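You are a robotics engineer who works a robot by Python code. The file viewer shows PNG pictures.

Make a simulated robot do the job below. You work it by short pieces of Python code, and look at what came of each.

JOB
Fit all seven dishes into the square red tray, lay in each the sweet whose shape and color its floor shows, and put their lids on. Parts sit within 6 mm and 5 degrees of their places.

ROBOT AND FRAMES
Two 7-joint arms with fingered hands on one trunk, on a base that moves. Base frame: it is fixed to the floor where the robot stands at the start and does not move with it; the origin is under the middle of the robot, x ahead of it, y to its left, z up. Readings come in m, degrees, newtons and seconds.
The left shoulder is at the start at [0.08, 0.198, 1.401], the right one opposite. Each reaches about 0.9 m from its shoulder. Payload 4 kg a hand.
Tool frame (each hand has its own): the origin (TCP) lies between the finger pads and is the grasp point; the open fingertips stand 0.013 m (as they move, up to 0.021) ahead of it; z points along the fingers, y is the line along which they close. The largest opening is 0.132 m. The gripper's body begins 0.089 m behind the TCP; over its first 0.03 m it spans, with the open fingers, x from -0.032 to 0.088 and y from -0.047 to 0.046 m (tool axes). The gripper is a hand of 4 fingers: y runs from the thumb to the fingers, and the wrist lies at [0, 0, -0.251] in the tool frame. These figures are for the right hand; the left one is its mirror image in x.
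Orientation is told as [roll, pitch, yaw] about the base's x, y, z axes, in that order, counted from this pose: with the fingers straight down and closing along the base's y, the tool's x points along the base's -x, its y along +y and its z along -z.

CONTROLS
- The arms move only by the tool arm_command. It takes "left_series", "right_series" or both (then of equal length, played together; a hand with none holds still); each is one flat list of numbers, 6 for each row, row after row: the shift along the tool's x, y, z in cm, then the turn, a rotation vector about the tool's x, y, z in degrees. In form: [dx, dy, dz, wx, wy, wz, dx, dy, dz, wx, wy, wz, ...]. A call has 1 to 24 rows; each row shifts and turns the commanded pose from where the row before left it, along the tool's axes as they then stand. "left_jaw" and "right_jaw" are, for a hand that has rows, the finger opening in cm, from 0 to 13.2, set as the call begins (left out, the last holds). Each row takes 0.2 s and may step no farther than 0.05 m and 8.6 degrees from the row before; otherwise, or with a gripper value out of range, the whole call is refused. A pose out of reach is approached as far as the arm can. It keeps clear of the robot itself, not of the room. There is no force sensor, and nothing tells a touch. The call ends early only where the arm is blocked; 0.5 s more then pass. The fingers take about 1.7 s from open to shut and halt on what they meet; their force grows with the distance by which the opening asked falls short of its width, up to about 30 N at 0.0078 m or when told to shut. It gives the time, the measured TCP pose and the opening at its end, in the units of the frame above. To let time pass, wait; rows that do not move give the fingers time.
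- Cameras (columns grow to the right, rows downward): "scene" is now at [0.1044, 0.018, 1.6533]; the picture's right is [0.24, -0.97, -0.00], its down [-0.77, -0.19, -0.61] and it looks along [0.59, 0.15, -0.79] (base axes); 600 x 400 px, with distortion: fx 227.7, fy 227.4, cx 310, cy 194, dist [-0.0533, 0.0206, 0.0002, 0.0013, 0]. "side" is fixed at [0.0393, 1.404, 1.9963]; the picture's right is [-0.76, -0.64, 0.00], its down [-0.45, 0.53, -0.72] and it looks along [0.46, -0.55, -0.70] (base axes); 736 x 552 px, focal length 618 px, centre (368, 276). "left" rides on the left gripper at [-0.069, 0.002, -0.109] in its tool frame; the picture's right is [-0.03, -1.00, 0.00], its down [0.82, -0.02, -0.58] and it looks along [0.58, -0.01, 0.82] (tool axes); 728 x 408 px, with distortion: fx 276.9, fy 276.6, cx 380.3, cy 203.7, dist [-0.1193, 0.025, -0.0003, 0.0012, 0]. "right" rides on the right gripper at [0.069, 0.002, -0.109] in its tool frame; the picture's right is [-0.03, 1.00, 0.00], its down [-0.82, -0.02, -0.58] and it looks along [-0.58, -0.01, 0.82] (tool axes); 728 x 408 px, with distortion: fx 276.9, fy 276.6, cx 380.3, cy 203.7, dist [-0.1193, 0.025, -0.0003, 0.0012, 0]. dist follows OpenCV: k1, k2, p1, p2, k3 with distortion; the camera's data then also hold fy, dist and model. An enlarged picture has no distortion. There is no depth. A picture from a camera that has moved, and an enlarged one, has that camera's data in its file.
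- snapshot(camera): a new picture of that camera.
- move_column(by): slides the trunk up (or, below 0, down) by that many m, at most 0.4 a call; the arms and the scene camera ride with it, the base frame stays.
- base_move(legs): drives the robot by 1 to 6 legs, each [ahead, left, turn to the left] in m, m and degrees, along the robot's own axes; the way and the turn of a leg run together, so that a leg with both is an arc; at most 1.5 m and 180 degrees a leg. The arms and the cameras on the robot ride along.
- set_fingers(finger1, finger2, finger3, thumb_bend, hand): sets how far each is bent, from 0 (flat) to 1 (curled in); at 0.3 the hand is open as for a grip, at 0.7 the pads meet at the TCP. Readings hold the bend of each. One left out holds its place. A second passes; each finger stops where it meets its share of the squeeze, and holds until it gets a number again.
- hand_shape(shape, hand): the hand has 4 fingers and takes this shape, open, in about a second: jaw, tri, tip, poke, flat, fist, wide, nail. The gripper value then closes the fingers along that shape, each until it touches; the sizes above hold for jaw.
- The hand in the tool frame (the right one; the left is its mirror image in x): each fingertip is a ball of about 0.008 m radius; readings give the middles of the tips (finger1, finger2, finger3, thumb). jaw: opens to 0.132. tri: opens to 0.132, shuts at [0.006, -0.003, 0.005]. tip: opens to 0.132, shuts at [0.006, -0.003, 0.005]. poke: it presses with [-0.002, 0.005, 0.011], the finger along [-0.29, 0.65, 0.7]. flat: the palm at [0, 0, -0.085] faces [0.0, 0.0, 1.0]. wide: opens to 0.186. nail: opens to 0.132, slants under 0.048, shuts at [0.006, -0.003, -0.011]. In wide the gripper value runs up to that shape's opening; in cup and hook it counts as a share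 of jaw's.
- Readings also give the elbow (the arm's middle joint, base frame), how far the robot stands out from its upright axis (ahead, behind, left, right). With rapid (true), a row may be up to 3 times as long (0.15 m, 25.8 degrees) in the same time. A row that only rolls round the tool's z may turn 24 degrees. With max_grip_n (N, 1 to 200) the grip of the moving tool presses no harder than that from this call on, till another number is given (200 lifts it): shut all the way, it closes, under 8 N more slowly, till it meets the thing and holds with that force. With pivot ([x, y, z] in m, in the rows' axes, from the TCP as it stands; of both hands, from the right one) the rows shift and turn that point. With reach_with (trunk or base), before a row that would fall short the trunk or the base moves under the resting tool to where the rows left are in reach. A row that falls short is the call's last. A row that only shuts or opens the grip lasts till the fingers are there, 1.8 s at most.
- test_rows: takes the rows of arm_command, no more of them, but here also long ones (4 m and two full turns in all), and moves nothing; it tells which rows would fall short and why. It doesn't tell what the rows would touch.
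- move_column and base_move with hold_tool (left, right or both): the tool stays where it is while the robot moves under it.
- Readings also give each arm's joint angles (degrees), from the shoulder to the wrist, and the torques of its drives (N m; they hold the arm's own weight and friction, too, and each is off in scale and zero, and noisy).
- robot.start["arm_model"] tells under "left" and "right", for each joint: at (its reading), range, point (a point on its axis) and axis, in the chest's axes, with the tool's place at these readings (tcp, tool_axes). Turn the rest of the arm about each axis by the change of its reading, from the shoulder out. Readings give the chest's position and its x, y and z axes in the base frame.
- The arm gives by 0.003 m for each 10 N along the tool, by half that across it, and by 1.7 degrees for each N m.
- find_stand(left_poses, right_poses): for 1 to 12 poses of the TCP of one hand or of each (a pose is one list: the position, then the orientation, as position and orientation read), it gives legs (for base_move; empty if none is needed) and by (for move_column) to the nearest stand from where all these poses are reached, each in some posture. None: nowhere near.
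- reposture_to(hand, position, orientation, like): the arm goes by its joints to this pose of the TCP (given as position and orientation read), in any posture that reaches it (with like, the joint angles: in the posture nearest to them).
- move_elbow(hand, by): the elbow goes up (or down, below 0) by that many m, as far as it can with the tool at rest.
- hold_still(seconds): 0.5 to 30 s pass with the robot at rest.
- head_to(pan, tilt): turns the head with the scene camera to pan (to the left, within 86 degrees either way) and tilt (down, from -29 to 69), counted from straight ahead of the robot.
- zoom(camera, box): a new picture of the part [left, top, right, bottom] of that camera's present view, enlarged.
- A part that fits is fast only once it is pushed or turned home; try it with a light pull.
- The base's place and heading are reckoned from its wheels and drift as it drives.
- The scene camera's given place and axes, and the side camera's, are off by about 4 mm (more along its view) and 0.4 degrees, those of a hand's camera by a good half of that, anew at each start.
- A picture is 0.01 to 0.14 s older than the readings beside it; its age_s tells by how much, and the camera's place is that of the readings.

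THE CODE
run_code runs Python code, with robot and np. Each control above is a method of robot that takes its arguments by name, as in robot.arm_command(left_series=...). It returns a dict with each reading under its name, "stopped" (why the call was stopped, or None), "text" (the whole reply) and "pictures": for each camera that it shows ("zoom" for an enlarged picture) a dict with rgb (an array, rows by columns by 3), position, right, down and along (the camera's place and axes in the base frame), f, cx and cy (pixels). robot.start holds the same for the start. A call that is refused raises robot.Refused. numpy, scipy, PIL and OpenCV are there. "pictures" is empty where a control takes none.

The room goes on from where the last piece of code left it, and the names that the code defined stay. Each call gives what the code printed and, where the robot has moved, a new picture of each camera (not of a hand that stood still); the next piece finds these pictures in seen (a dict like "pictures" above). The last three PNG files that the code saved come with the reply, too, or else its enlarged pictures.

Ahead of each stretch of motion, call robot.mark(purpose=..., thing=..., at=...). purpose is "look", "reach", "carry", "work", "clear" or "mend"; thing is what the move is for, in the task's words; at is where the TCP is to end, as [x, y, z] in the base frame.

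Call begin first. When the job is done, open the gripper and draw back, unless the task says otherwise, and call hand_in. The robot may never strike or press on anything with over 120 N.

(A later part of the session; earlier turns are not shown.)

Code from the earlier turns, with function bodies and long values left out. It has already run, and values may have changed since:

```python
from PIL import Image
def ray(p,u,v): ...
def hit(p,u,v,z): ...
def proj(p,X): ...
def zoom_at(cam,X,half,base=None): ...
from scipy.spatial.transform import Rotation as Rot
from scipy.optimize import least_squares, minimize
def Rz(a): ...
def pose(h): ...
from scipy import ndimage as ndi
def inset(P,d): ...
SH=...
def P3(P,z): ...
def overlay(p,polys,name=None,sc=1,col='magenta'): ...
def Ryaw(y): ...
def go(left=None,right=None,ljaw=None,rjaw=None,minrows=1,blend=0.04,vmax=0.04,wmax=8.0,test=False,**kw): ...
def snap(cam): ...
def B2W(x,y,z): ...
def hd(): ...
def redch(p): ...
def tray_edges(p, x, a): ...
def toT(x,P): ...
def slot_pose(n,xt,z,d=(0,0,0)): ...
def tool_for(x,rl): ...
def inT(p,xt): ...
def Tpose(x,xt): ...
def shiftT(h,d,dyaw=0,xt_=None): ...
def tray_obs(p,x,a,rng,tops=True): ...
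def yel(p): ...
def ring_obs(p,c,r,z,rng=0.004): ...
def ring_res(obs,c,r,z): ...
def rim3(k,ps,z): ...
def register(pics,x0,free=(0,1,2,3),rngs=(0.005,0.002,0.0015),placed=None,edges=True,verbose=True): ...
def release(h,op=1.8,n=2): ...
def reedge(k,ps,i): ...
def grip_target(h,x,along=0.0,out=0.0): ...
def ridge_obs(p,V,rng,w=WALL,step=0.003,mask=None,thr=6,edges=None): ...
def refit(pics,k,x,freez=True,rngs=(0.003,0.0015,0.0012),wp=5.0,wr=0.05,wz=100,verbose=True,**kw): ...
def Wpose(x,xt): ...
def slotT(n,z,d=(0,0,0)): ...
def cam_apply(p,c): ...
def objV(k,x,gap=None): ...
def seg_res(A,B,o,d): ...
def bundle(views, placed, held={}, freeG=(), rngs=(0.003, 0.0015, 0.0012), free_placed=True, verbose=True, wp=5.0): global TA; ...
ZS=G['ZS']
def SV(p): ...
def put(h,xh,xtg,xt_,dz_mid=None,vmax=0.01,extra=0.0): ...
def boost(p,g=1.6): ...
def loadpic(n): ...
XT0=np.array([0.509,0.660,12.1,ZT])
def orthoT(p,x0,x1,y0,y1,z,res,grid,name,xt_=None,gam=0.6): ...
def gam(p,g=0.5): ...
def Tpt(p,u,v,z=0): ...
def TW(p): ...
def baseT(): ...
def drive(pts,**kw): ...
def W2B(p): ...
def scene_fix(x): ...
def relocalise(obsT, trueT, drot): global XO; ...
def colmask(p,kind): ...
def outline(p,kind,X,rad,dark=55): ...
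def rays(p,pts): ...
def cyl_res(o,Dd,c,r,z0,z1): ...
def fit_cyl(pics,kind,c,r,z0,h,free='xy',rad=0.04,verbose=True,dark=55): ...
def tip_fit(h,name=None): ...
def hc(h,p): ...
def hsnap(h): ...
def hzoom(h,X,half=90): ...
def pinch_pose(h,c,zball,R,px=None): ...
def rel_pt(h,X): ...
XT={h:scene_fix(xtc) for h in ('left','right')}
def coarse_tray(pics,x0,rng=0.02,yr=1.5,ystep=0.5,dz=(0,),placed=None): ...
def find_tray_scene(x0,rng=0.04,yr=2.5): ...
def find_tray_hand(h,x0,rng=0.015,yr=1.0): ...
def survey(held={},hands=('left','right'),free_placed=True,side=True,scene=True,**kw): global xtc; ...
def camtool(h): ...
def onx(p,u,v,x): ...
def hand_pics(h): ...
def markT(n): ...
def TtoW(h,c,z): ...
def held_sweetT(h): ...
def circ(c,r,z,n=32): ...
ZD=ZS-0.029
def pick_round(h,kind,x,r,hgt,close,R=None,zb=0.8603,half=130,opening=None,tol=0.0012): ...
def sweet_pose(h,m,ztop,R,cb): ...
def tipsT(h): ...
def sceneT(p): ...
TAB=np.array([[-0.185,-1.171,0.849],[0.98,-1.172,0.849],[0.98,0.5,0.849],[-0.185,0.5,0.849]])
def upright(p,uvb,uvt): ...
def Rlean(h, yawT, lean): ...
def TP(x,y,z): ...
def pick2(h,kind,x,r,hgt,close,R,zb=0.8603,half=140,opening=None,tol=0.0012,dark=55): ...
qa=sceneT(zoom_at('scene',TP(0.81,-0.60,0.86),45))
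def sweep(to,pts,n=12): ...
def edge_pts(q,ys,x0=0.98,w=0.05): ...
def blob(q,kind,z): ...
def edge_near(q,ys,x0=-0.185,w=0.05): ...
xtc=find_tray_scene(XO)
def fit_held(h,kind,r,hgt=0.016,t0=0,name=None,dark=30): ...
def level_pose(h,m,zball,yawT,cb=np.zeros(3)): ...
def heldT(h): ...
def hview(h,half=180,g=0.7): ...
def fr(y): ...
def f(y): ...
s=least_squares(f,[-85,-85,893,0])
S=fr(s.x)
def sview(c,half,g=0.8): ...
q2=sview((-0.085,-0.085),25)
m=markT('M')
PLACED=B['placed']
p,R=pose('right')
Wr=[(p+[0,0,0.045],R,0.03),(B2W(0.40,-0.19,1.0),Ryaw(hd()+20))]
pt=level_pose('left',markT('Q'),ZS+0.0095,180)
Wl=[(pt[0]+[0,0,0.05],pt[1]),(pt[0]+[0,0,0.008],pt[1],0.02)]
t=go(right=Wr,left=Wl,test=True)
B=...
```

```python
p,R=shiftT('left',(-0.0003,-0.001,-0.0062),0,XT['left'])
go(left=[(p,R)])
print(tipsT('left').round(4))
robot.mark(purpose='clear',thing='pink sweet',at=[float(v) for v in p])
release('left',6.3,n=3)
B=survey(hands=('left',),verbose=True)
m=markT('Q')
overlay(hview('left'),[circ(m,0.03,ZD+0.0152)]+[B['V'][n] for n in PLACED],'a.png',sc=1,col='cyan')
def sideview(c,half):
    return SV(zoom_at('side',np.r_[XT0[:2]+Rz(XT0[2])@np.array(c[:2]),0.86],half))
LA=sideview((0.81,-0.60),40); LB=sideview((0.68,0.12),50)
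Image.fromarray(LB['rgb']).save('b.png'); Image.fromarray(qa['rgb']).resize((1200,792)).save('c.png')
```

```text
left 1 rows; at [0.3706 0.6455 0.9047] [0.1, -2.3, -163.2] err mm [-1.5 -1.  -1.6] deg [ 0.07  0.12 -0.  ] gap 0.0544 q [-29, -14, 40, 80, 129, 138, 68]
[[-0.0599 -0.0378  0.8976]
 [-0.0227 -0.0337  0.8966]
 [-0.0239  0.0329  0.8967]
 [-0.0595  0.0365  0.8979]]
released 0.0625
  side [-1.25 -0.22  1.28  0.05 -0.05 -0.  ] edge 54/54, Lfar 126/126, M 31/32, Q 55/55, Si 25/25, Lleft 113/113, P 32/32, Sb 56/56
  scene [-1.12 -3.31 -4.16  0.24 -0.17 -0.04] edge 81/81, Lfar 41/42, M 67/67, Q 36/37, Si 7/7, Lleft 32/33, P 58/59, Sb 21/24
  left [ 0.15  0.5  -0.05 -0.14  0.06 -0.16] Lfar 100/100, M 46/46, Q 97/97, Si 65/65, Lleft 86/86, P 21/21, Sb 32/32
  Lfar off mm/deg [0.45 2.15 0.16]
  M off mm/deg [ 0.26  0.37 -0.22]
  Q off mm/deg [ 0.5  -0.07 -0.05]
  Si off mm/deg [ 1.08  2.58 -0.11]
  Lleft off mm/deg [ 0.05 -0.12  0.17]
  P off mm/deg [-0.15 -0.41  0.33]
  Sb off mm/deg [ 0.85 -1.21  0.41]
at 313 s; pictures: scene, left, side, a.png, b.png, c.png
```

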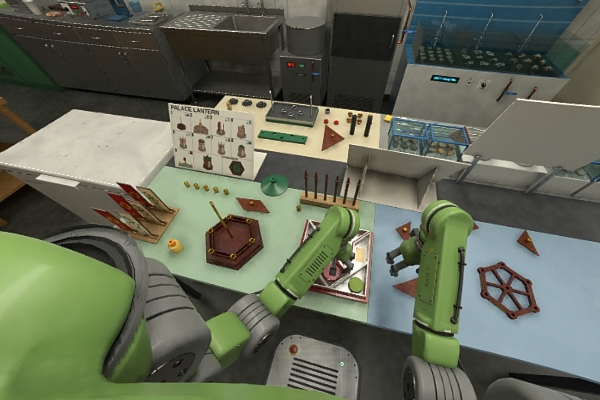

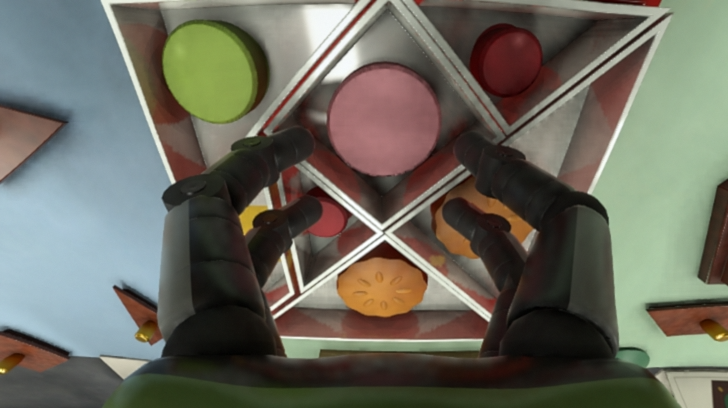

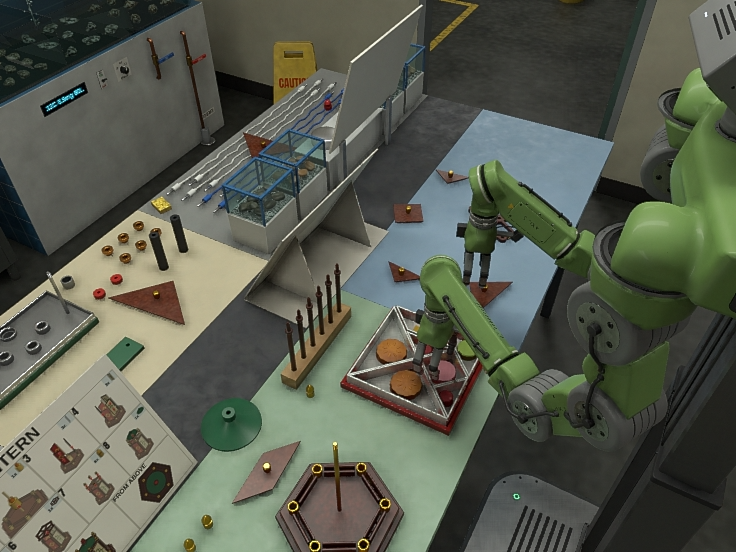

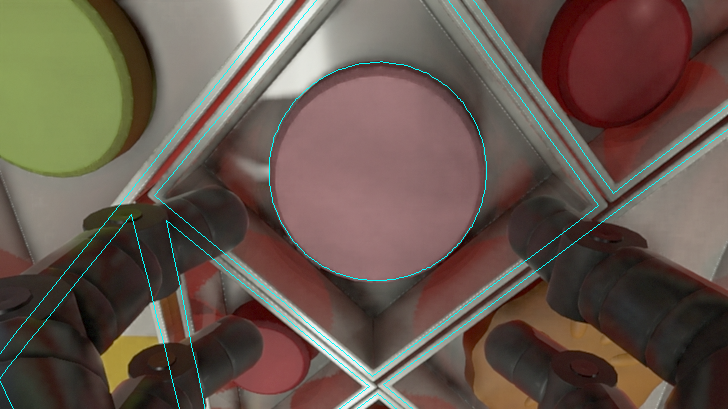

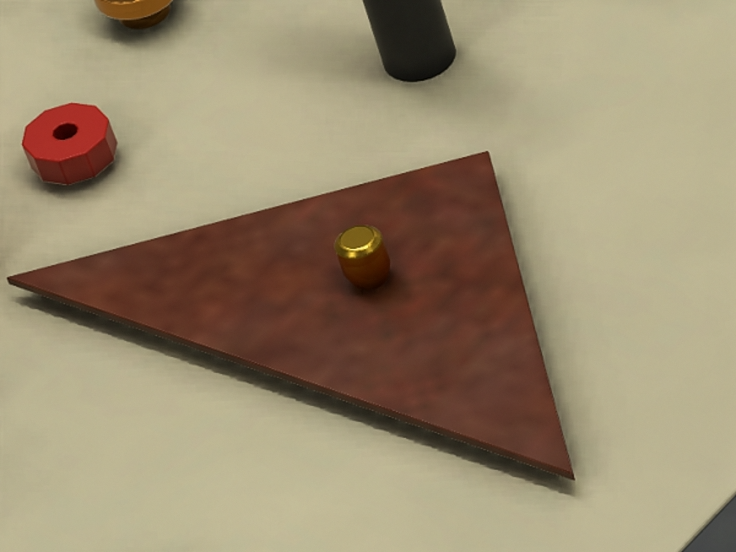

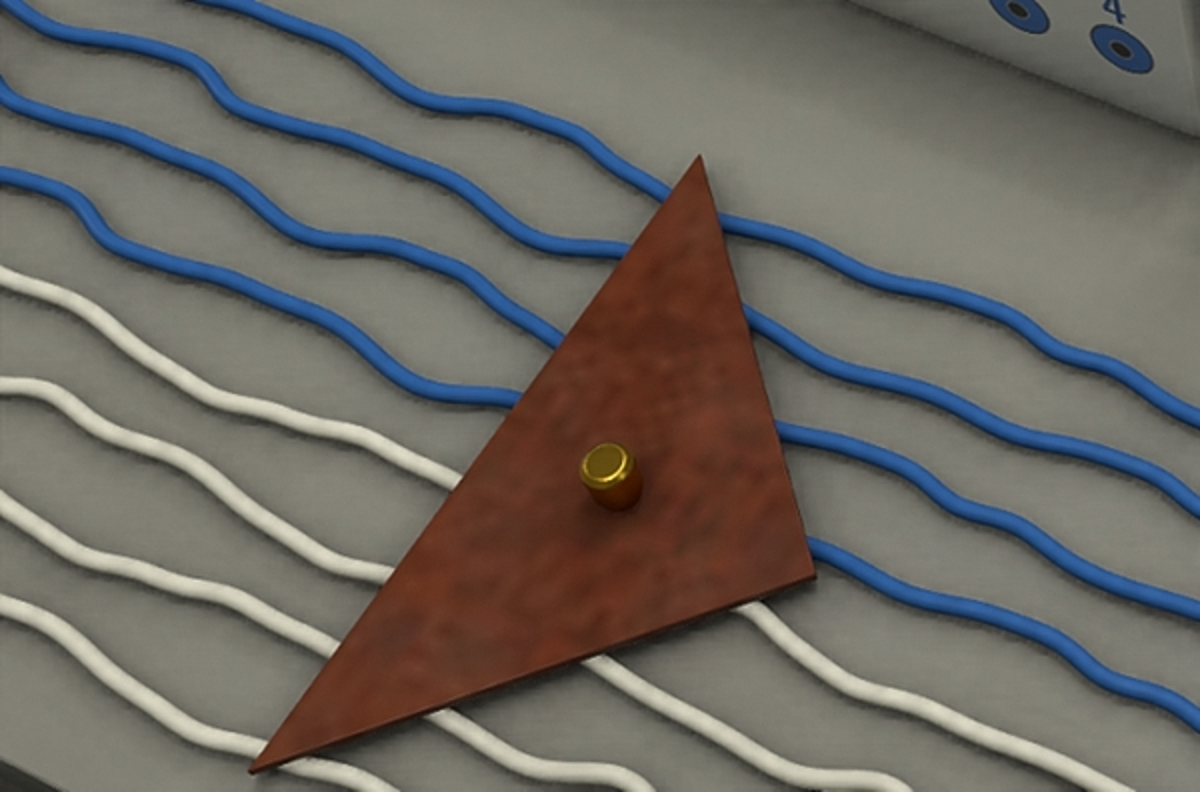

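```python
PLACED=B['placed']
zt=0.858
cA=[hit(qa,u/2,v/2,zt)[:2] for u,v in ((700,155),(816,575),(250,770))]; cB=[hit(LB,u,v,zt)[:2] for u,v in ((8,277),(488,152),(573,473))]
for nm,c,p_,kt,kb in (('A',cA,qa,(603/2,462/2),(618/2,488/2)),('B',cB,LB,(357,238),(367,271))):
    c=np.array(c); mid=(c[0]+c[2])/2; ax=c[1]-mid
    print(nm,c.round(4),'hyp',np.linalg.norm(c[0]-c[2]).round(4),'h',np.linalg.norm(ax).round(4),'apex dir',np.degrees(np.arctan2(ax[1],ax[0])).round(1))
    b=hit(p_,*kb,zt); o,d=ray(p_,*kt); s_=((b[:2]-o[:2])@d[:2])/(d[:2]@d[:2]); print('  knob',b.round(4),(o+s_*d).round(4),'along axis',((b[:2]-mid)@ax/np.linalg.norm(ax)).round(4))
# medium lid from three cameras
snap('scene'); XR=XT['right']
pr=inT(hzoom('right',TtoW('right',(-0.05,-0.31),0.86),120),XR); ps=sview((-0.05,-0.31),36,1); pv_=cam_apply(sideview((-0.05,-0.31),40),B['cams']['side'])
Image.fromarray(pr['rgb']).resize((1456,818)).save('a.png'); Image.fromarray(ps['rgb']).save('b.png'); Image.fromarray(pv_['rgb']).save('c.png')
```

```text
A [[ 0.7278 -0.6342]
 [ 0.8394 -0.5142]
 [ 0.9593 -0.626 ]] hyp 0.2317 h 0.116 apex dir 92.1
  knob [ 0.8405 -0.585   0.858 ] [ 0.8408 -0.5852  0.8745] along axis 0.0452
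B [[0.7803 0.1748]
 [0.6762 0.0497]
 [0.551  0.1528]] hyp 0.2304 h 0.1146 apex dir -84.7
  knob [0.6738 0.1144 0.858 ] [0.6736 0.1141 0.8741] along axis 0.05
at 313 s; pictures: a.png, b.png, c.png
```

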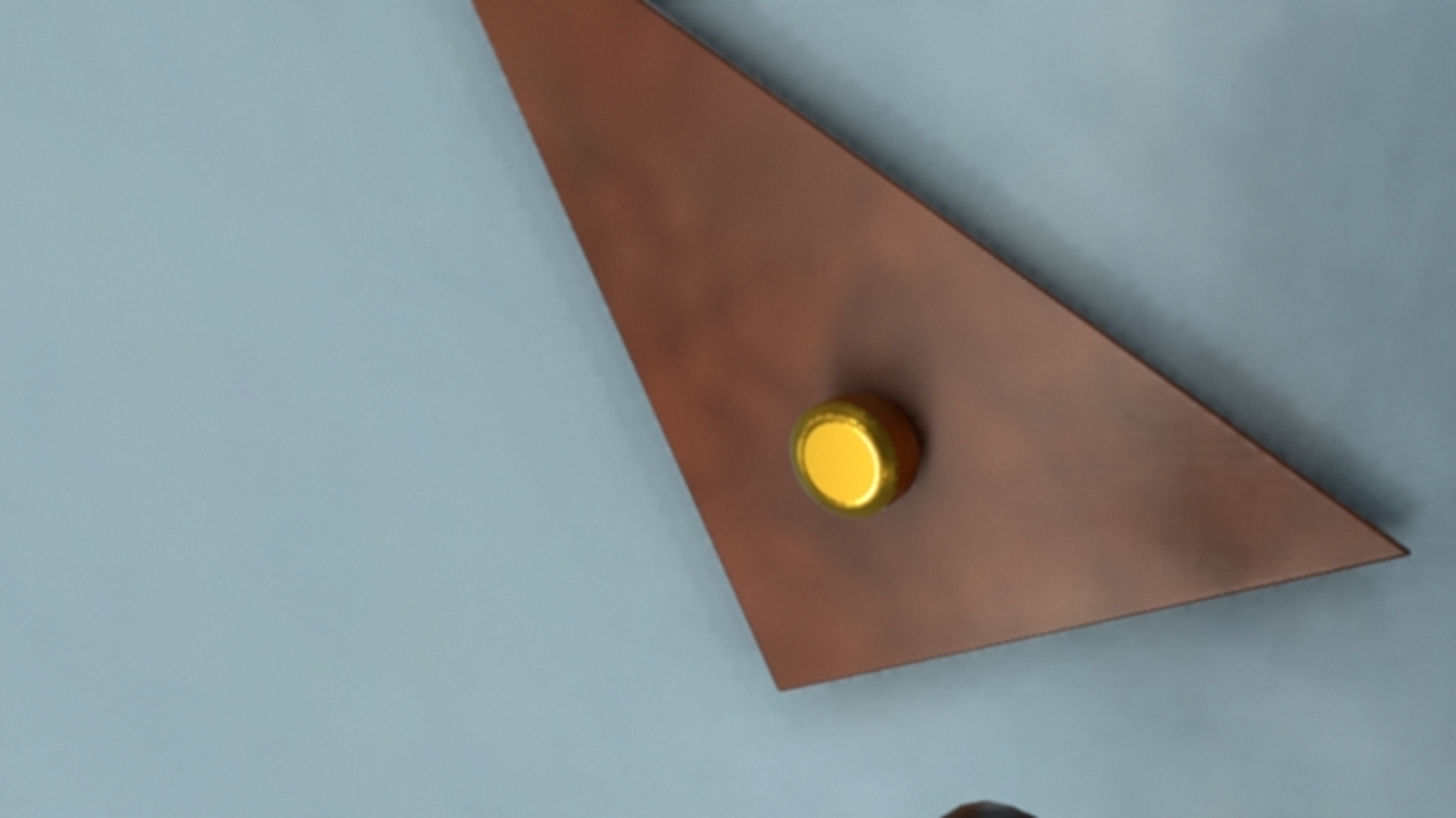

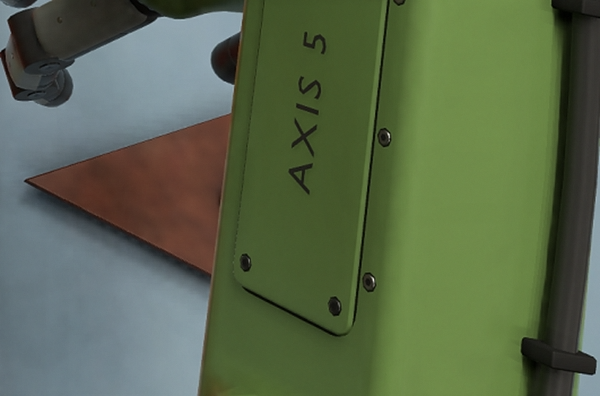

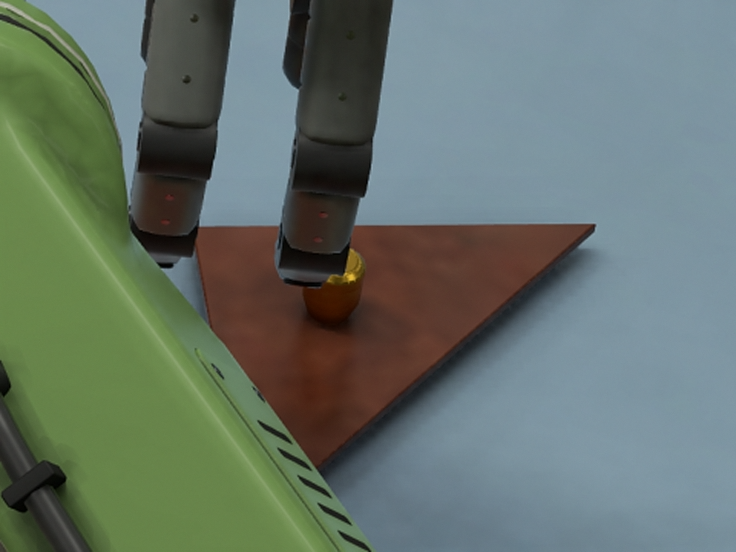

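```python
LG=dict(ins=0.0018,th=0.003)
def brown(p):
    if '_b' not in p:
        a=p['rgb'].astype(float); p['_b']=ndi.gaussian_filter(a,(0.6,0.6,0))
    return p['_b']
def lidV(k,x,g=None,dz=0):
    g=LG if g is None else g
    return P3(inset(SH[k],g['ins']),dz)@Rot.from_euler('xyz',[x[4],x[5],x[2]],degrees=True).as_matrix().T+np.array(x)[[0,1,3]]
def lid_obs(p,k,x,rng,step=0.003,g=None,edges=None):
    g=LG if g is None else g; A=brown(p); H,W=A.shape[:2]; Vt=lidV(k,x,g); Vb=lidV(k,x,g,-g['th']); n=len(Vt); out=[]
    N=np.cross(Vt[1]-Vt[0],Vt[2]-Vt[1]); N/=np.linalg.norm(N)
    for i in range(n):
        if edges is not None and i not in edges: continue
        e=Vt[(i+1)%n]-Vt[i]; L=np.linalg.norm(e); e/=L; nn=np.cross(e,N)
        bot=(p['position']-Vt[i])@nn>0; a=(Vb if bot else Vt)[i]
        for s in np.arange(0.005,L-0.005,step):
            c=a+e*s; Dv=c-p['position']
            if Dv@p['along']/np.linalg.norm(Dv)<0.45: continue
            o=np.arange(-rng-0.002,rng+0.002+1e-6,0.0001); uv=proj(p,c+o[:,None]*nn)
            if uv[:,0].min()<1 or uv[:,0].max()>W-2 or uv[:,1].min()<1 or uv[:,1].max()>H-2: continue
            I=np.stack([ndi.map_coordinates(A[...,j],[uv[:,1],uv[:,0]],order=1) for j in range(3)],1)
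            f=(I[:,0]-I[:,1])/(I.sum(1)+15); df=ndi.gaussian_filter1d(f,2.5,order=1); j=18+int(np.argmin(df[18:-18]))
            if j<=18 or j>=len(o)-19: continue
            fi=f[j-16:j-8].mean(); fo=f[j+8:j+16].mean()
            if not(0.06<fi<0.36 and fo<0.045 and fi-fo>0.05) or I[j+8:j+16].mean()<45: continue
            # refine on the colour step itself
            ci=I[max(j-9,0):j-5].mean(0); co=I[j+5:j+9].mean(0); w=(co-ci)/max(((co-ci)**2).sum(),1)
            t=(I[j-7:j+8]-ci)@w; jj=j-7+np.clip((1-np.clip(t,0,1)).sum()-0.5,0,14)
            out.append((i,bool(bot),ray(p,*proj(p,c+(o[0]+jj*0.0001)*nn)[0])[1]))
    return out
def lid_res(p,k,x,ob,g=None):
    g=LG if g is None else g
    if not ob: return np.zeros(0)
    Vt=lidV(k,x,g); Vb=lidV(k,x,g,-g['th']); I=np.array([o[0] for o in ob]); b=np.array([o[1] for o in ob])[:,None]; d=np.array([o[2] for o in ob]); J=(I+1)%len(Vt)
    return seg_res(np.where(b,Vb[I],Vt[I]),np.where(b,Vb[J],Vt[J]),p['position'],d)
def fit_lid(pics,k,x,free=(0,1,2),freeG=(),rngs=(0.006,0.002,0.001),prior=(10,10,.02,50,.02,.02),verbose=True,step=0.003):
    x=np.array(x,float); x0=x.copy(); g=dict(LG); idx=list(free); sc=np.array([1e3,1e3,1,1e3,1,1])
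    for rg in rngs:
        OB=[lid_obs(p,k,x,rg,step,g) for p in pics]
        def un(y):
            xx=x.copy(); xx[idx]=y[:len(idx)]/sc[idx]; gg=dict(g); gg.update({n:y[len(idx)+i]/1e3 for i,n in enumerate(freeG)}); return xx,gg
        def rs(y): xx,gg=un(y); return np.concatenate([lid_res(p,k,xx,ob,gg) for p,ob in zip(pics,OB)])*1000
        def f(y):
            r=rs(y); s=rg*250; return np.r_[np.sign(r)*s*np.sqrt(np.log1p((r/s)**2)),((un(y)[0]-x0)*prior)[idx]]
        s=least_squares(f,np.r_[x[idx]*sc[idx],[g[n]*1e3 for n in freeG]]); r=rs(s.x); x,g=un(s.x)
    E=np.array([o[0] for ob in OB for o in ob])
    if verbose: print('lid',k,x.round(4),{n:round(g[n]*1e3,2) for n in freeG},[('%d/%d'%(((E==i)&(abs(r)<0.4)).sum(),(E==i).sum()),round(float(np.median(r[E==i])),2) if (E==i).any() else None) for i in range(len(SH[k]))],'rms %.2f'%np.sqrt(np.mean(np.clip(r,-.6,.6)**2)))
    return x
def lid_from_corners(k,c,z=0.858):
    # c: corners in the order of SH[k]
    P=inset(SH[k],LG['ins']); c=np.array(c)[:,:2]; P=P[:len(c)]; a=P-P.mean(0); b=c-c.mean(0)
    th=np.degrees(np.arctan2((a[:,0]*b[:,1]-a[:,1]*b[:,0]).sum(),(a*b).sum())); return np.r_[c.mean(0)-Rz(th)@P.mean(0),th,z,0,0]
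cM=[hit(pv_,595,226,0.858),hit(pr,1408/2,552/2,0.858),hit(pr,780/2,690/2,0.858)]; print(np.round(cM,4))
pr2=[inT(p,XR) for p in hand_pics('right')]
xM=lid_from_corners('M',cM); print(xM)
if np.cross(cM[1][:2]-cM[0][:2],cM[2][:2]-cM[0][:2])<0: print('order flipped')
for zz in (0.856,0.858,0.860):
    x=np.array(xM); x[3]=zz
    fit_lid([pr]+pr2,'M',x,freeG=('ins',)); fit_lid([pv_],'M',x,freeG=('ins',))
```

```text
[[-0.1021 -0.363   0.858 ]
 [-0.0568 -0.2114  0.858 ]
 [-0.0018 -0.3104  0.858 ]]
[-0.0262 -0.3031 73.3484  0.858   0.      0.    ]
order flipped
lid M [-0.0259 -0.3023 73.2646  0.856   0.      0.    ] {'ins': np.float64(1.84)} [('0/0', None), ('2/2', 0.0), ('1/1', -0.0)] rms 0.07
lid M [-0.0307 -0.3007 84.2602  0.856   0.      0.    ] {'ins': np.float64(8.38)} [('2/2', -0.0), ('1/1', 0.0), ('0/0', None)] rms 0.08
lid M [-0.0259 -0.3047 73.5048  0.858   0.      0.    ] {'ins': np.float64(0.89)} [('1/1', 0.0), ('3/3', 0.06), ('1/1', 0.0)] rms 0.15
lid M [-0.0259 -0.3033 77.085   0.858   0.      0.    ] {'ins': np.float64(-0.86)} [('3/4', 0.01), ('1/1', -0.0), ('0/0', None)] rms 0.32
lid M [-0.0257 -0.303  73.5593  0.86    0.      0.    ] {'ins': np.float64(1.54)} [('2/2', 0.0), ('3/3', 0.05), ('2/2', 0.0)] rms 0.15
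lid M [-0.0262 -0.3031 77.3485  0.86    0.      0.    ] {'ins': np.float64(-0.16)} [('3/4', 0.02), ('0/0', None), ('0/0', None)] rms 0.36
at 313 s; pictures: 735_zoom.png, 736_zoom.png, 737_zoom.png
```

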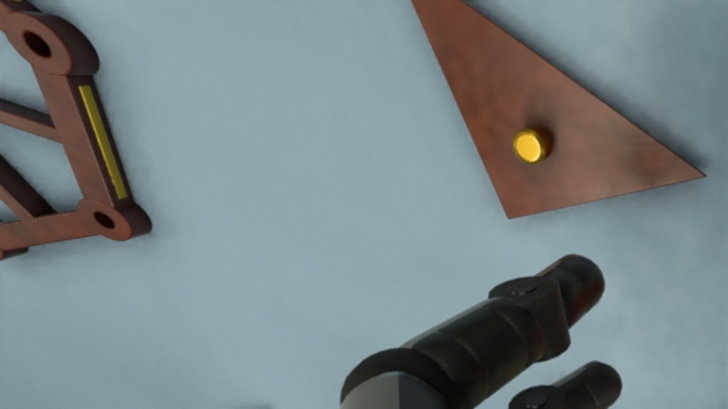

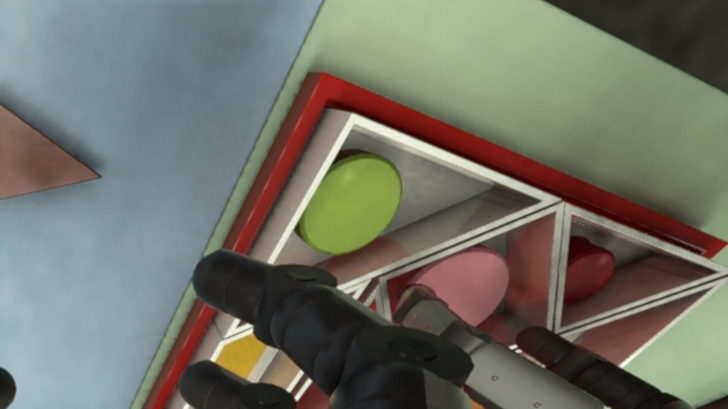

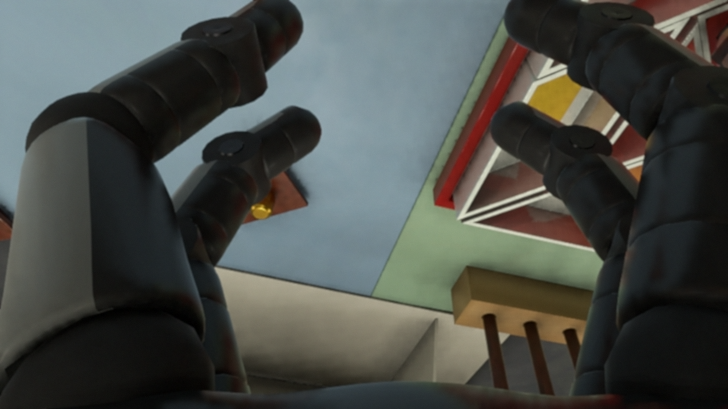

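```python
xM=lid_from_corners('M',[cM[1],cM[0],cM[2]]); print(xM)
for zz in (0.856,0.858,0.860):
    x=np.array(xM); x[3]=zz
    fit_lid([pr]+pr2,'M',x,freeG=('ins',)); fit_lid([pv_],'M',x,freeG=('ins',))
xM=fit_lid([pr,pv_,ps]+pr2,'M',xM,free=(0,1,2,3),freeG=('ins','th'))
# lids far right, seen low from the right hand: thickness and plug
qs=inT(hzoom('right',TtoW('right',(0.26,-0.49),0.86),45),XR); qs['rgb']=(255*(qs['rgb']/255.)**0.6).astype(np.uint8)
qs2=inT(hzoom('left',TtoW('left',(0.17,0.38),0.86),45),XT['left']); qs2['rgb']=(255*(qs2['rgb']/255.)**0.6).astype(np.uint8)
qs3=inT(hzoom('left',TtoW('left',(-0.057,-0.23),0.86),45),XT['left']); qs3['rgb']=(255*(qs3['rgb']/255.)**0.6).astype(np.uint8)
Image.fromarray(qs['rgb']).resize((1456,818)).save('a.png'); Image.fromarray(qs2['rgb']).resize((1456,818)).save('b.png'); Image.fromarray(qs3['rgb']).resize((1456,818)).save('c.png')
```

```text
[  -0.081    -0.2867 -106.6426    0.858     0.        0.    ]
lid M [  -0.0801   -0.2882 -106.1105    0.856     0.        0.    ] {'ins': np.float64(1.64)} [('98/100', 0.0), ('60/60', 0.02), ('85/86', -0.01)] rms 0.15
lid M [  -0.0801   -0.2886 -106.2299    0.856     0.        0.    ] {'ins': np.float64(2.41)} [('6/6', 0.0), ('27/27', 0.0), ('10/11', 0.03)] rms 0.10
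lid M [  -0.0805   -0.2877 -106.1222    0.858     0.        0.    ] {'ins': np.float64(1.91)} [('99/99', -0.01), ('60/60', 0.01), ('85/86', 0.0)] rms 0.15
lid M [  -0.0805   -0.2866 -106.2304    0.858     0.        0.    ] {'ins': np.float64(2.47)} [('6/6', -0.0), ('27/27', 0.0), ('10/11', 0.03)] rms 0.10
lid M [  -0.081    -0.2872 -106.1214    0.86      0.        0.    ] {'ins': np.float64(2.19)} [('94/98', -0.0), ('60/60', 0.02), ('86/87', -0.0)] rms 0.15
lid M [  -0.081    -0.2846 -106.2375    0.86      0.        0.    ] {'ins': np.float64(2.53)} [('5/5', -0.01), ('27/27', 0.0), ('10/11', 0.01)] rms 0.10
lid M [  -0.0803   -0.2883 -106.1512    0.8551    0.        0.    ] {'ins': np.float64(1.17), 'th': np.float64(-2.35)} [('97/109', 0.02), ('91/91', -0.01), ('130/131', -0.01)] rms 0.17
at 313 s; pictures: a.png, b.png, c.png
```

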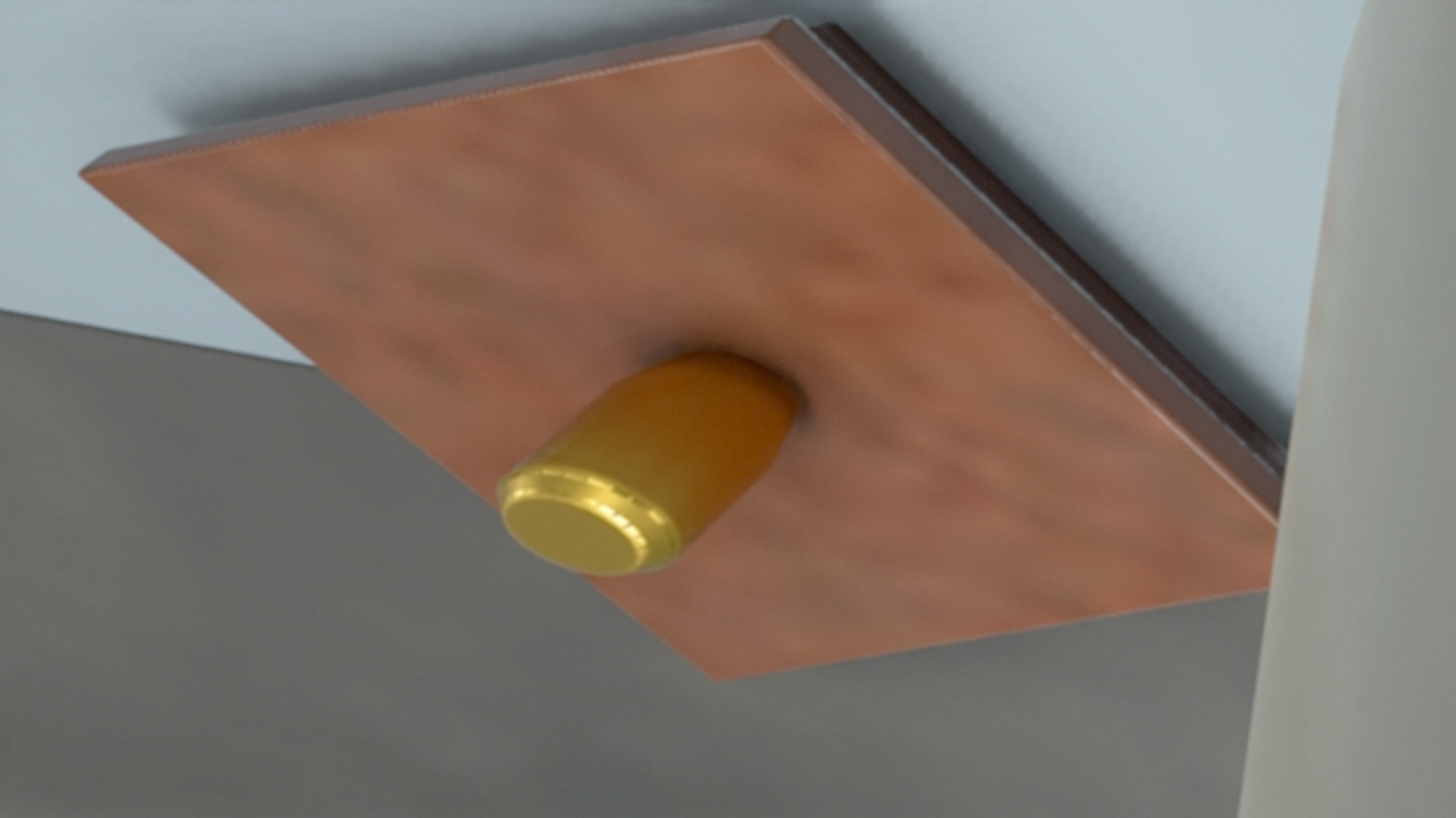

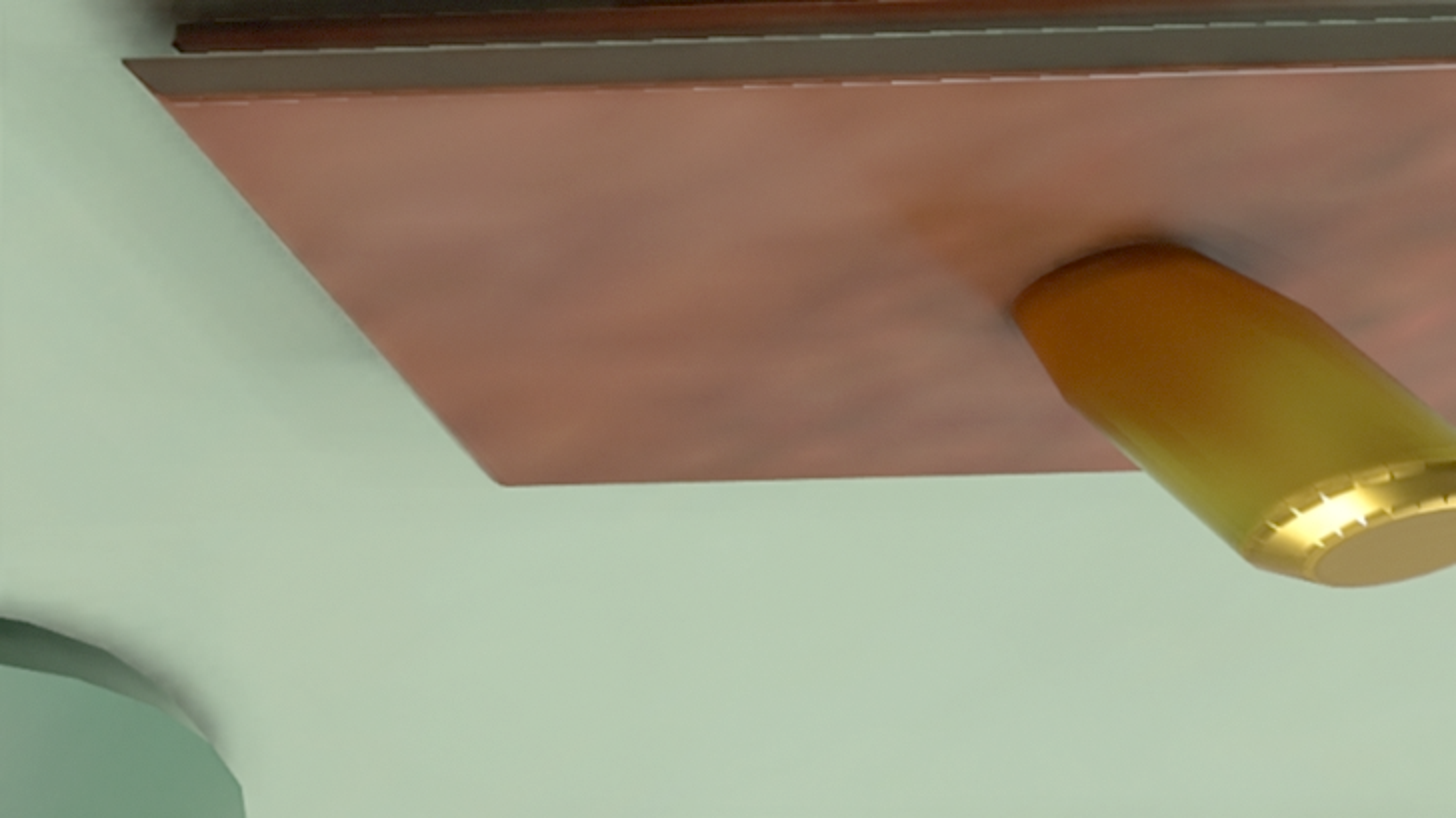

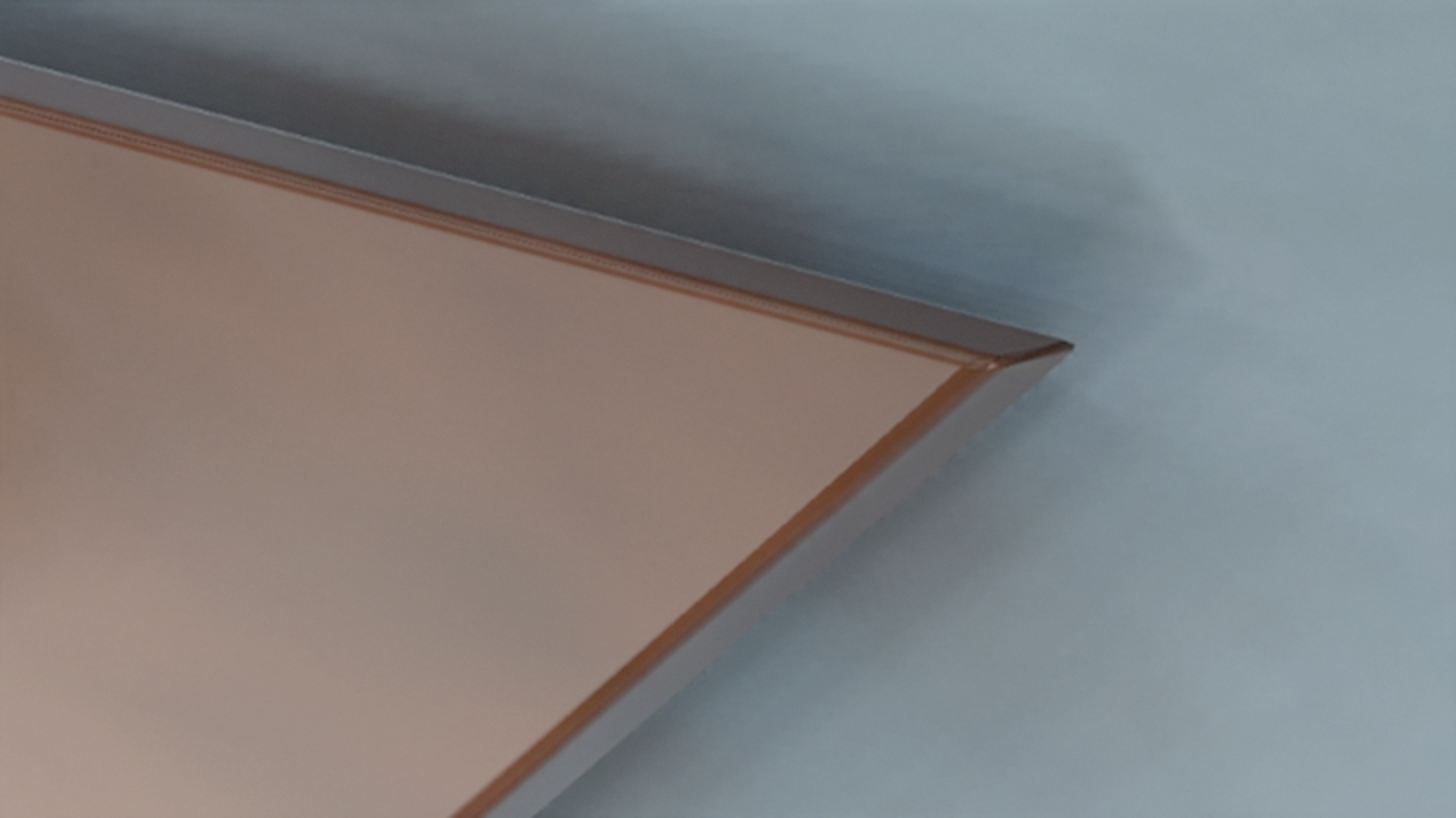

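```python
def H2(p,u,v,z): return hit(p,u/2-0.25,v/2-0.25,z)
for zt in (0.855,0.856,0.857,0.858):
    c=H2(qs2,160,97,zt); e1=H2(qs2,1400,66,zt)-c; e2=H2(qs2,500,485,zt)-c; e1/=np.linalg.norm(e1); e2/=np.linalg.norm(e2)
    o,d=ray(qs2,123/2,60/2); s_=((c[:2]-o[:2])@d[:2])/(d[:2]@d[:2]); zb=(o+s_*d)[2]
    g=H2(qs2,176,26,0.849)-c; n1=np.cross([0,0,1],e1); n1*=np.sign(n1@e2); n2=np.cross([0,0,1],e2); n2*=np.sign(n2@e1)
    print(zt,'angle',np.degrees(np.arccos(e1@e2)).round(1),'plate',round((zt-zb)*1e3,2),'plug insets',round(g@n1*1e3,2),round(g@n2*1e3,2))
    c=H2(qs,768,38,zt); e1=H2(qs,80,173,zt)-c; e2=H2(qs,1275,522,zt)-c; L1=np.linalg.norm(e1); e1/=L1; e2/=np.linalg.norm(e2)
    o,d=ray(qs,790/2,17/2); s_=((c[:2]-o[:2])@d[:2])/(d[:2]@d[:2]); zb=(o+s_*d)[2]
    g=H2(qs,833,23,0.849)-c; n1=np.cross([0,0,1],e1); n1*=np.sign(n1@e2); n2=np.cross([0,0,1],e2); n2*=np.sign(n2@e1)
    print('   sq side',round(L1*1e3,1),'angle',np.degrees(np.arccos(e1@e2)).round(1),'plate',round((zt-zb)*1e3,2),'plug insets',round(g@n1*1e3,2),round(g@n2*1e3,2))
    ctr=(H2(qs,768,38,zt)+H2(qs,718,681,zt))/2; o,d=ray(qs,572/2,538/2); s_=((ctr[:2]-o[:2])@d[:2])/(d[:2]@d[:2]); print('   knob top',((o+s_*d)-ctr).round(4))
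```

```text
0.855 angle 44.3 plate 3.09 plug insets 0.2 4.51
   sq side 81.6 angle 89.2 plate 2.91 plug insets 3.18 0.96
   knob top [-0.     -0.      0.0208]
0.856 angle 44.3 plate 3.07 plug insets 1.81 4.58
   sq side 81.3 angle 89.2 plate 2.9 plug insets 3.76 2.43
   knob top [-0.     -0.      0.0207]
0.857 angle 44.3 plate 3.05 plug insets 3.42 4.65
   sq side 80.9 angle 89.2 plate 2.89 plug insets 4.33 3.9
   knob top [-0.     -0.      0.0206]
0.858 angle 44.3 plate 3.03 plug insets 5.04 4.72
   sq side 80.6 angle 89.2 plate 2.87 plug insets 4.9 5.38
   knob top [-0.     -0.      0.0206]
at 313 s; pictures: none, as the robot has not moved
```

```python
LG['ins']=0.0019; ZLT=0.8575
p,R=pose('left')
robot.mark(purpose='clear',thing='pink sweet',at=[float(v) for v in B2W(0.39,0.16,1.0)])
go(left=[(p+[0,0,0.05],R,0.03),(B2W(0.39,0.16,1.0),Ryaw(hd()+180))])
B=survey(hands=(),verbose=False)
q=B['views']['scene'][0]
overlay(q,[circ(markT(n),r,ZD+0.0155) for n,r in (('Sb',.016),('Si',.016),('Lleft',.035),('Lfar',.035),('Q',0.03),('M',0.025))],'a.png',sc=2,col='cyan')
# the yellow mark, in the tray frame
qy=sview((0.03,-0.09),22,1.0); Image.fromarray(qy['rgb']).resize((1200,792)).save('b.png')
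print(baseT())
```

```text
left 8 rows; at [0.3297 0.7823 1.0011] [-0.4, -0.2, -163.6] err mm [0.7 0.5 1.1] deg [0.33 0.3  0.65] gap 0.0625 q [-7, -37, 71, 82, 113, 156, 30]
[-0.4343 -0.0113 -1.1944]
at 316 s; pictures: scene, left, side, a.png, b.png
```

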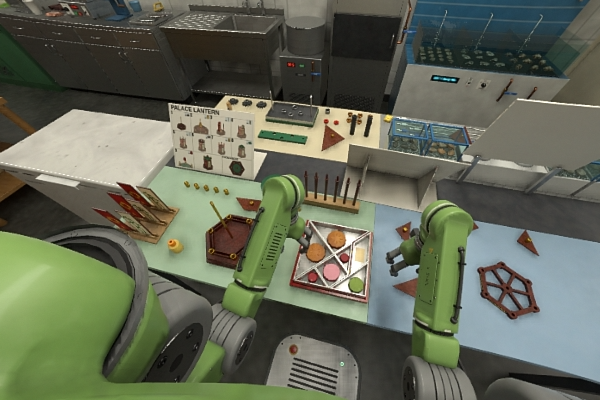

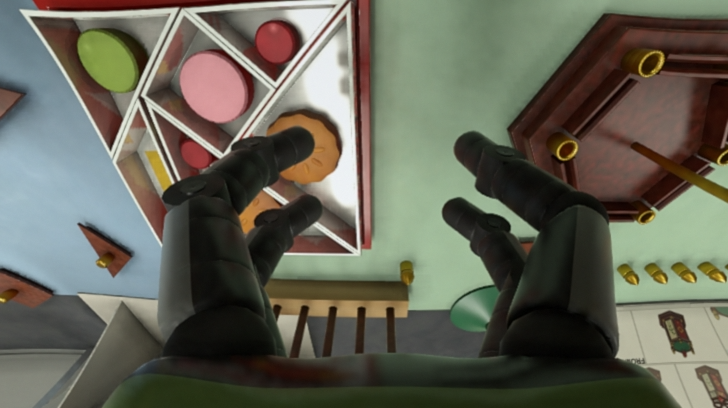

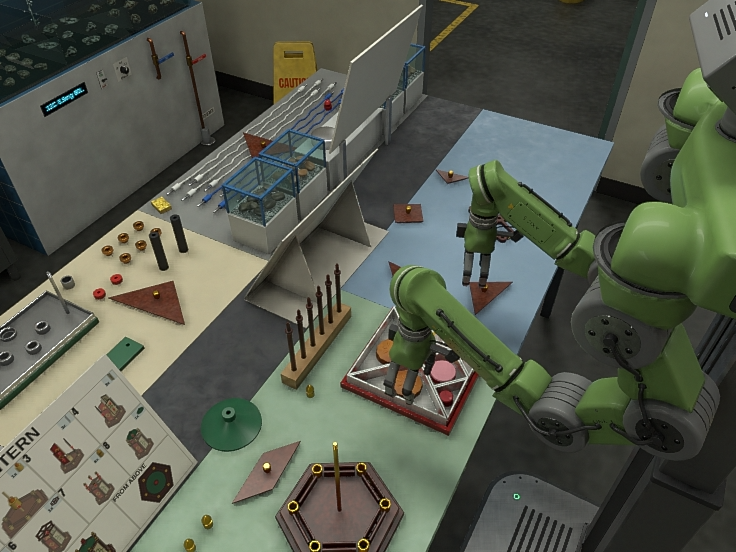

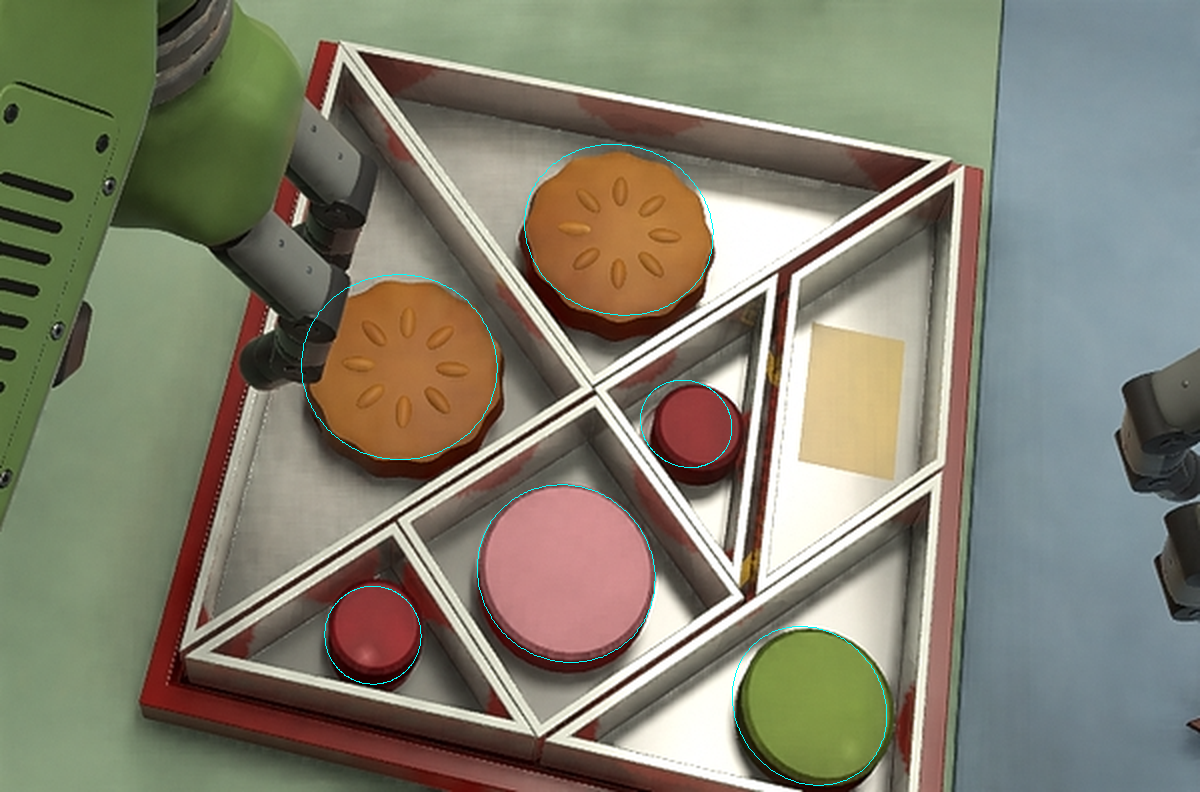

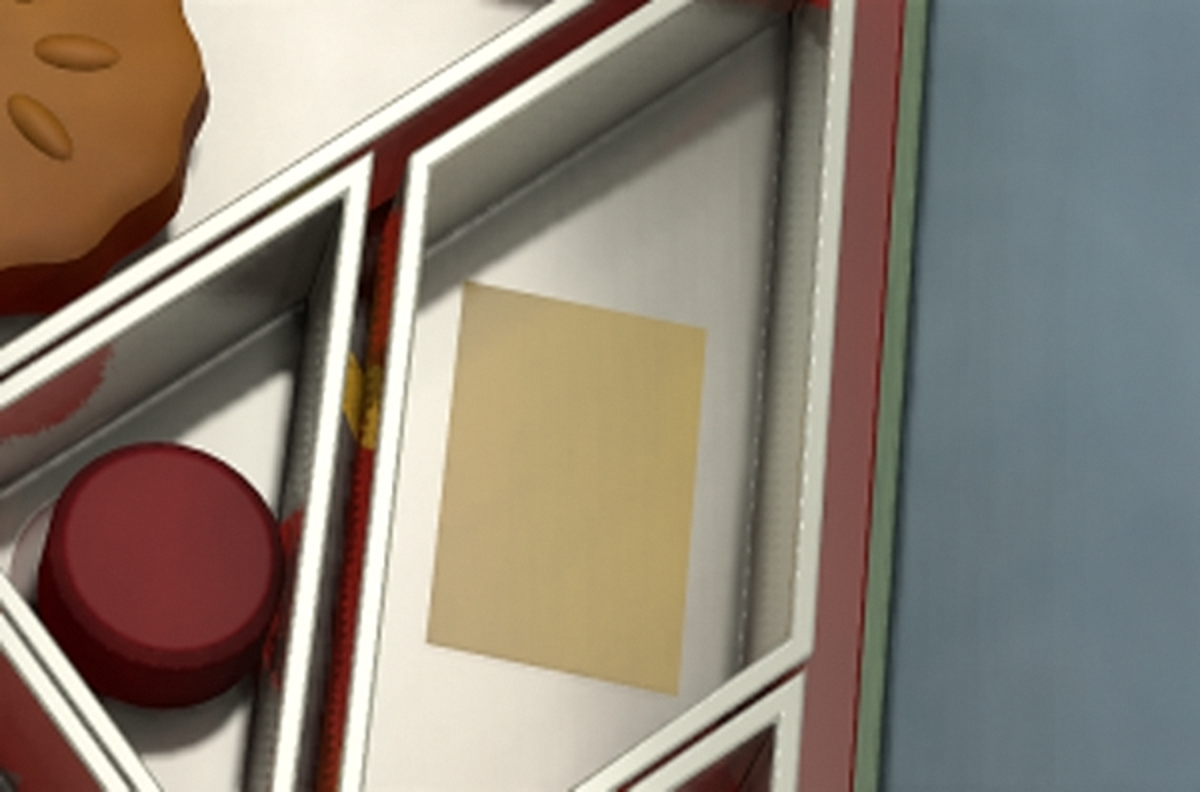

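```python
YM=np.array([H2(qy,u,v,ZD)[:2] for u,v in ((467,281),(706,329),(678,694),(427,641))]); print(YM.round(4),YM.mean(0),markT('P'))
e=(YM[0]+YM[1]-YM[2]-YM[3])/2; print(np.linalg.norm(e),np.degrees(np.arctan2(e[1],e[0])))
robot.mark(purpose='reach',thing='yellow sweet and a large lid on the far side',at=[float(v) for v in TP(0.919,-0.178,0.86)])
drive([(-0.56,-1.485,0)])
q=sceneT(snap('scene')); E=edge_near(q,[-1.1,-1.0,-0.9,-0.7,-0.5,-0.3,-0.2,0.0]); print(E.round(3))
def edge_end(q,xs,y0=-1.171,w=0.05):
    g=ndi.gaussian_filter(q['rgb'].astype(float).mean(2),0.7); out=[]
    for x in xs:
        ys=np.linspace(y0-w,y0+w,101); uv=proj(q,np.c_[np.full(101,x),ys,np.full(101,0.849)])
        v=ndi.map_coordinates(g,[uv[:,1],uv[:,0]],order=1); d=np.gradient(ndi.gaussian_filter1d(v,2)); i=np.argmax(d); out.append((x,ys[i],d[i]))
    return np.array(out)
print(edge_end(q,[0.22,0.25,0.7,0.8,0.9]).round(3))
overlay(q,[TAB],'a.png',sc=2)
```

```text
[[ 0.0565 -0.0741]
 [ 0.0566 -0.1072]
 [ 0.0033 -0.1076]
 [ 0.0032 -0.074 ]] [ 0.0299 -0.0907] [ 0.0297 -0.0906]
0.05326819160938079 0.1757311685250851
legs [[-0.11, -1.475, 1.194]]
at T [-0.555 -1.489  1.093] t 323.8 [0.458, 0.275, 0.275, 0.275]
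[[-0.192 -1.1    9.122]
 [-0.193 -1.    10.057]
 [-0.195 -0.9    9.965]
 [-0.196 -0.7    9.581]
 [-0.198 -0.5    9.596]
 [-0.198 -0.3    8.998]
 [-0.198 -0.2    8.976]
 [-0.2    0.     9.654]]
[[ 0.22  -1.138  3.198]
 [ 0.25  -1.166  6.766]
 [ 0.7   -1.168  6.093]
 [ 0.8   -1.161  5.049]
 [ 0.9   -1.158  3.233]]
at 324 s; pictures: scene, right, left, side, a.png
```

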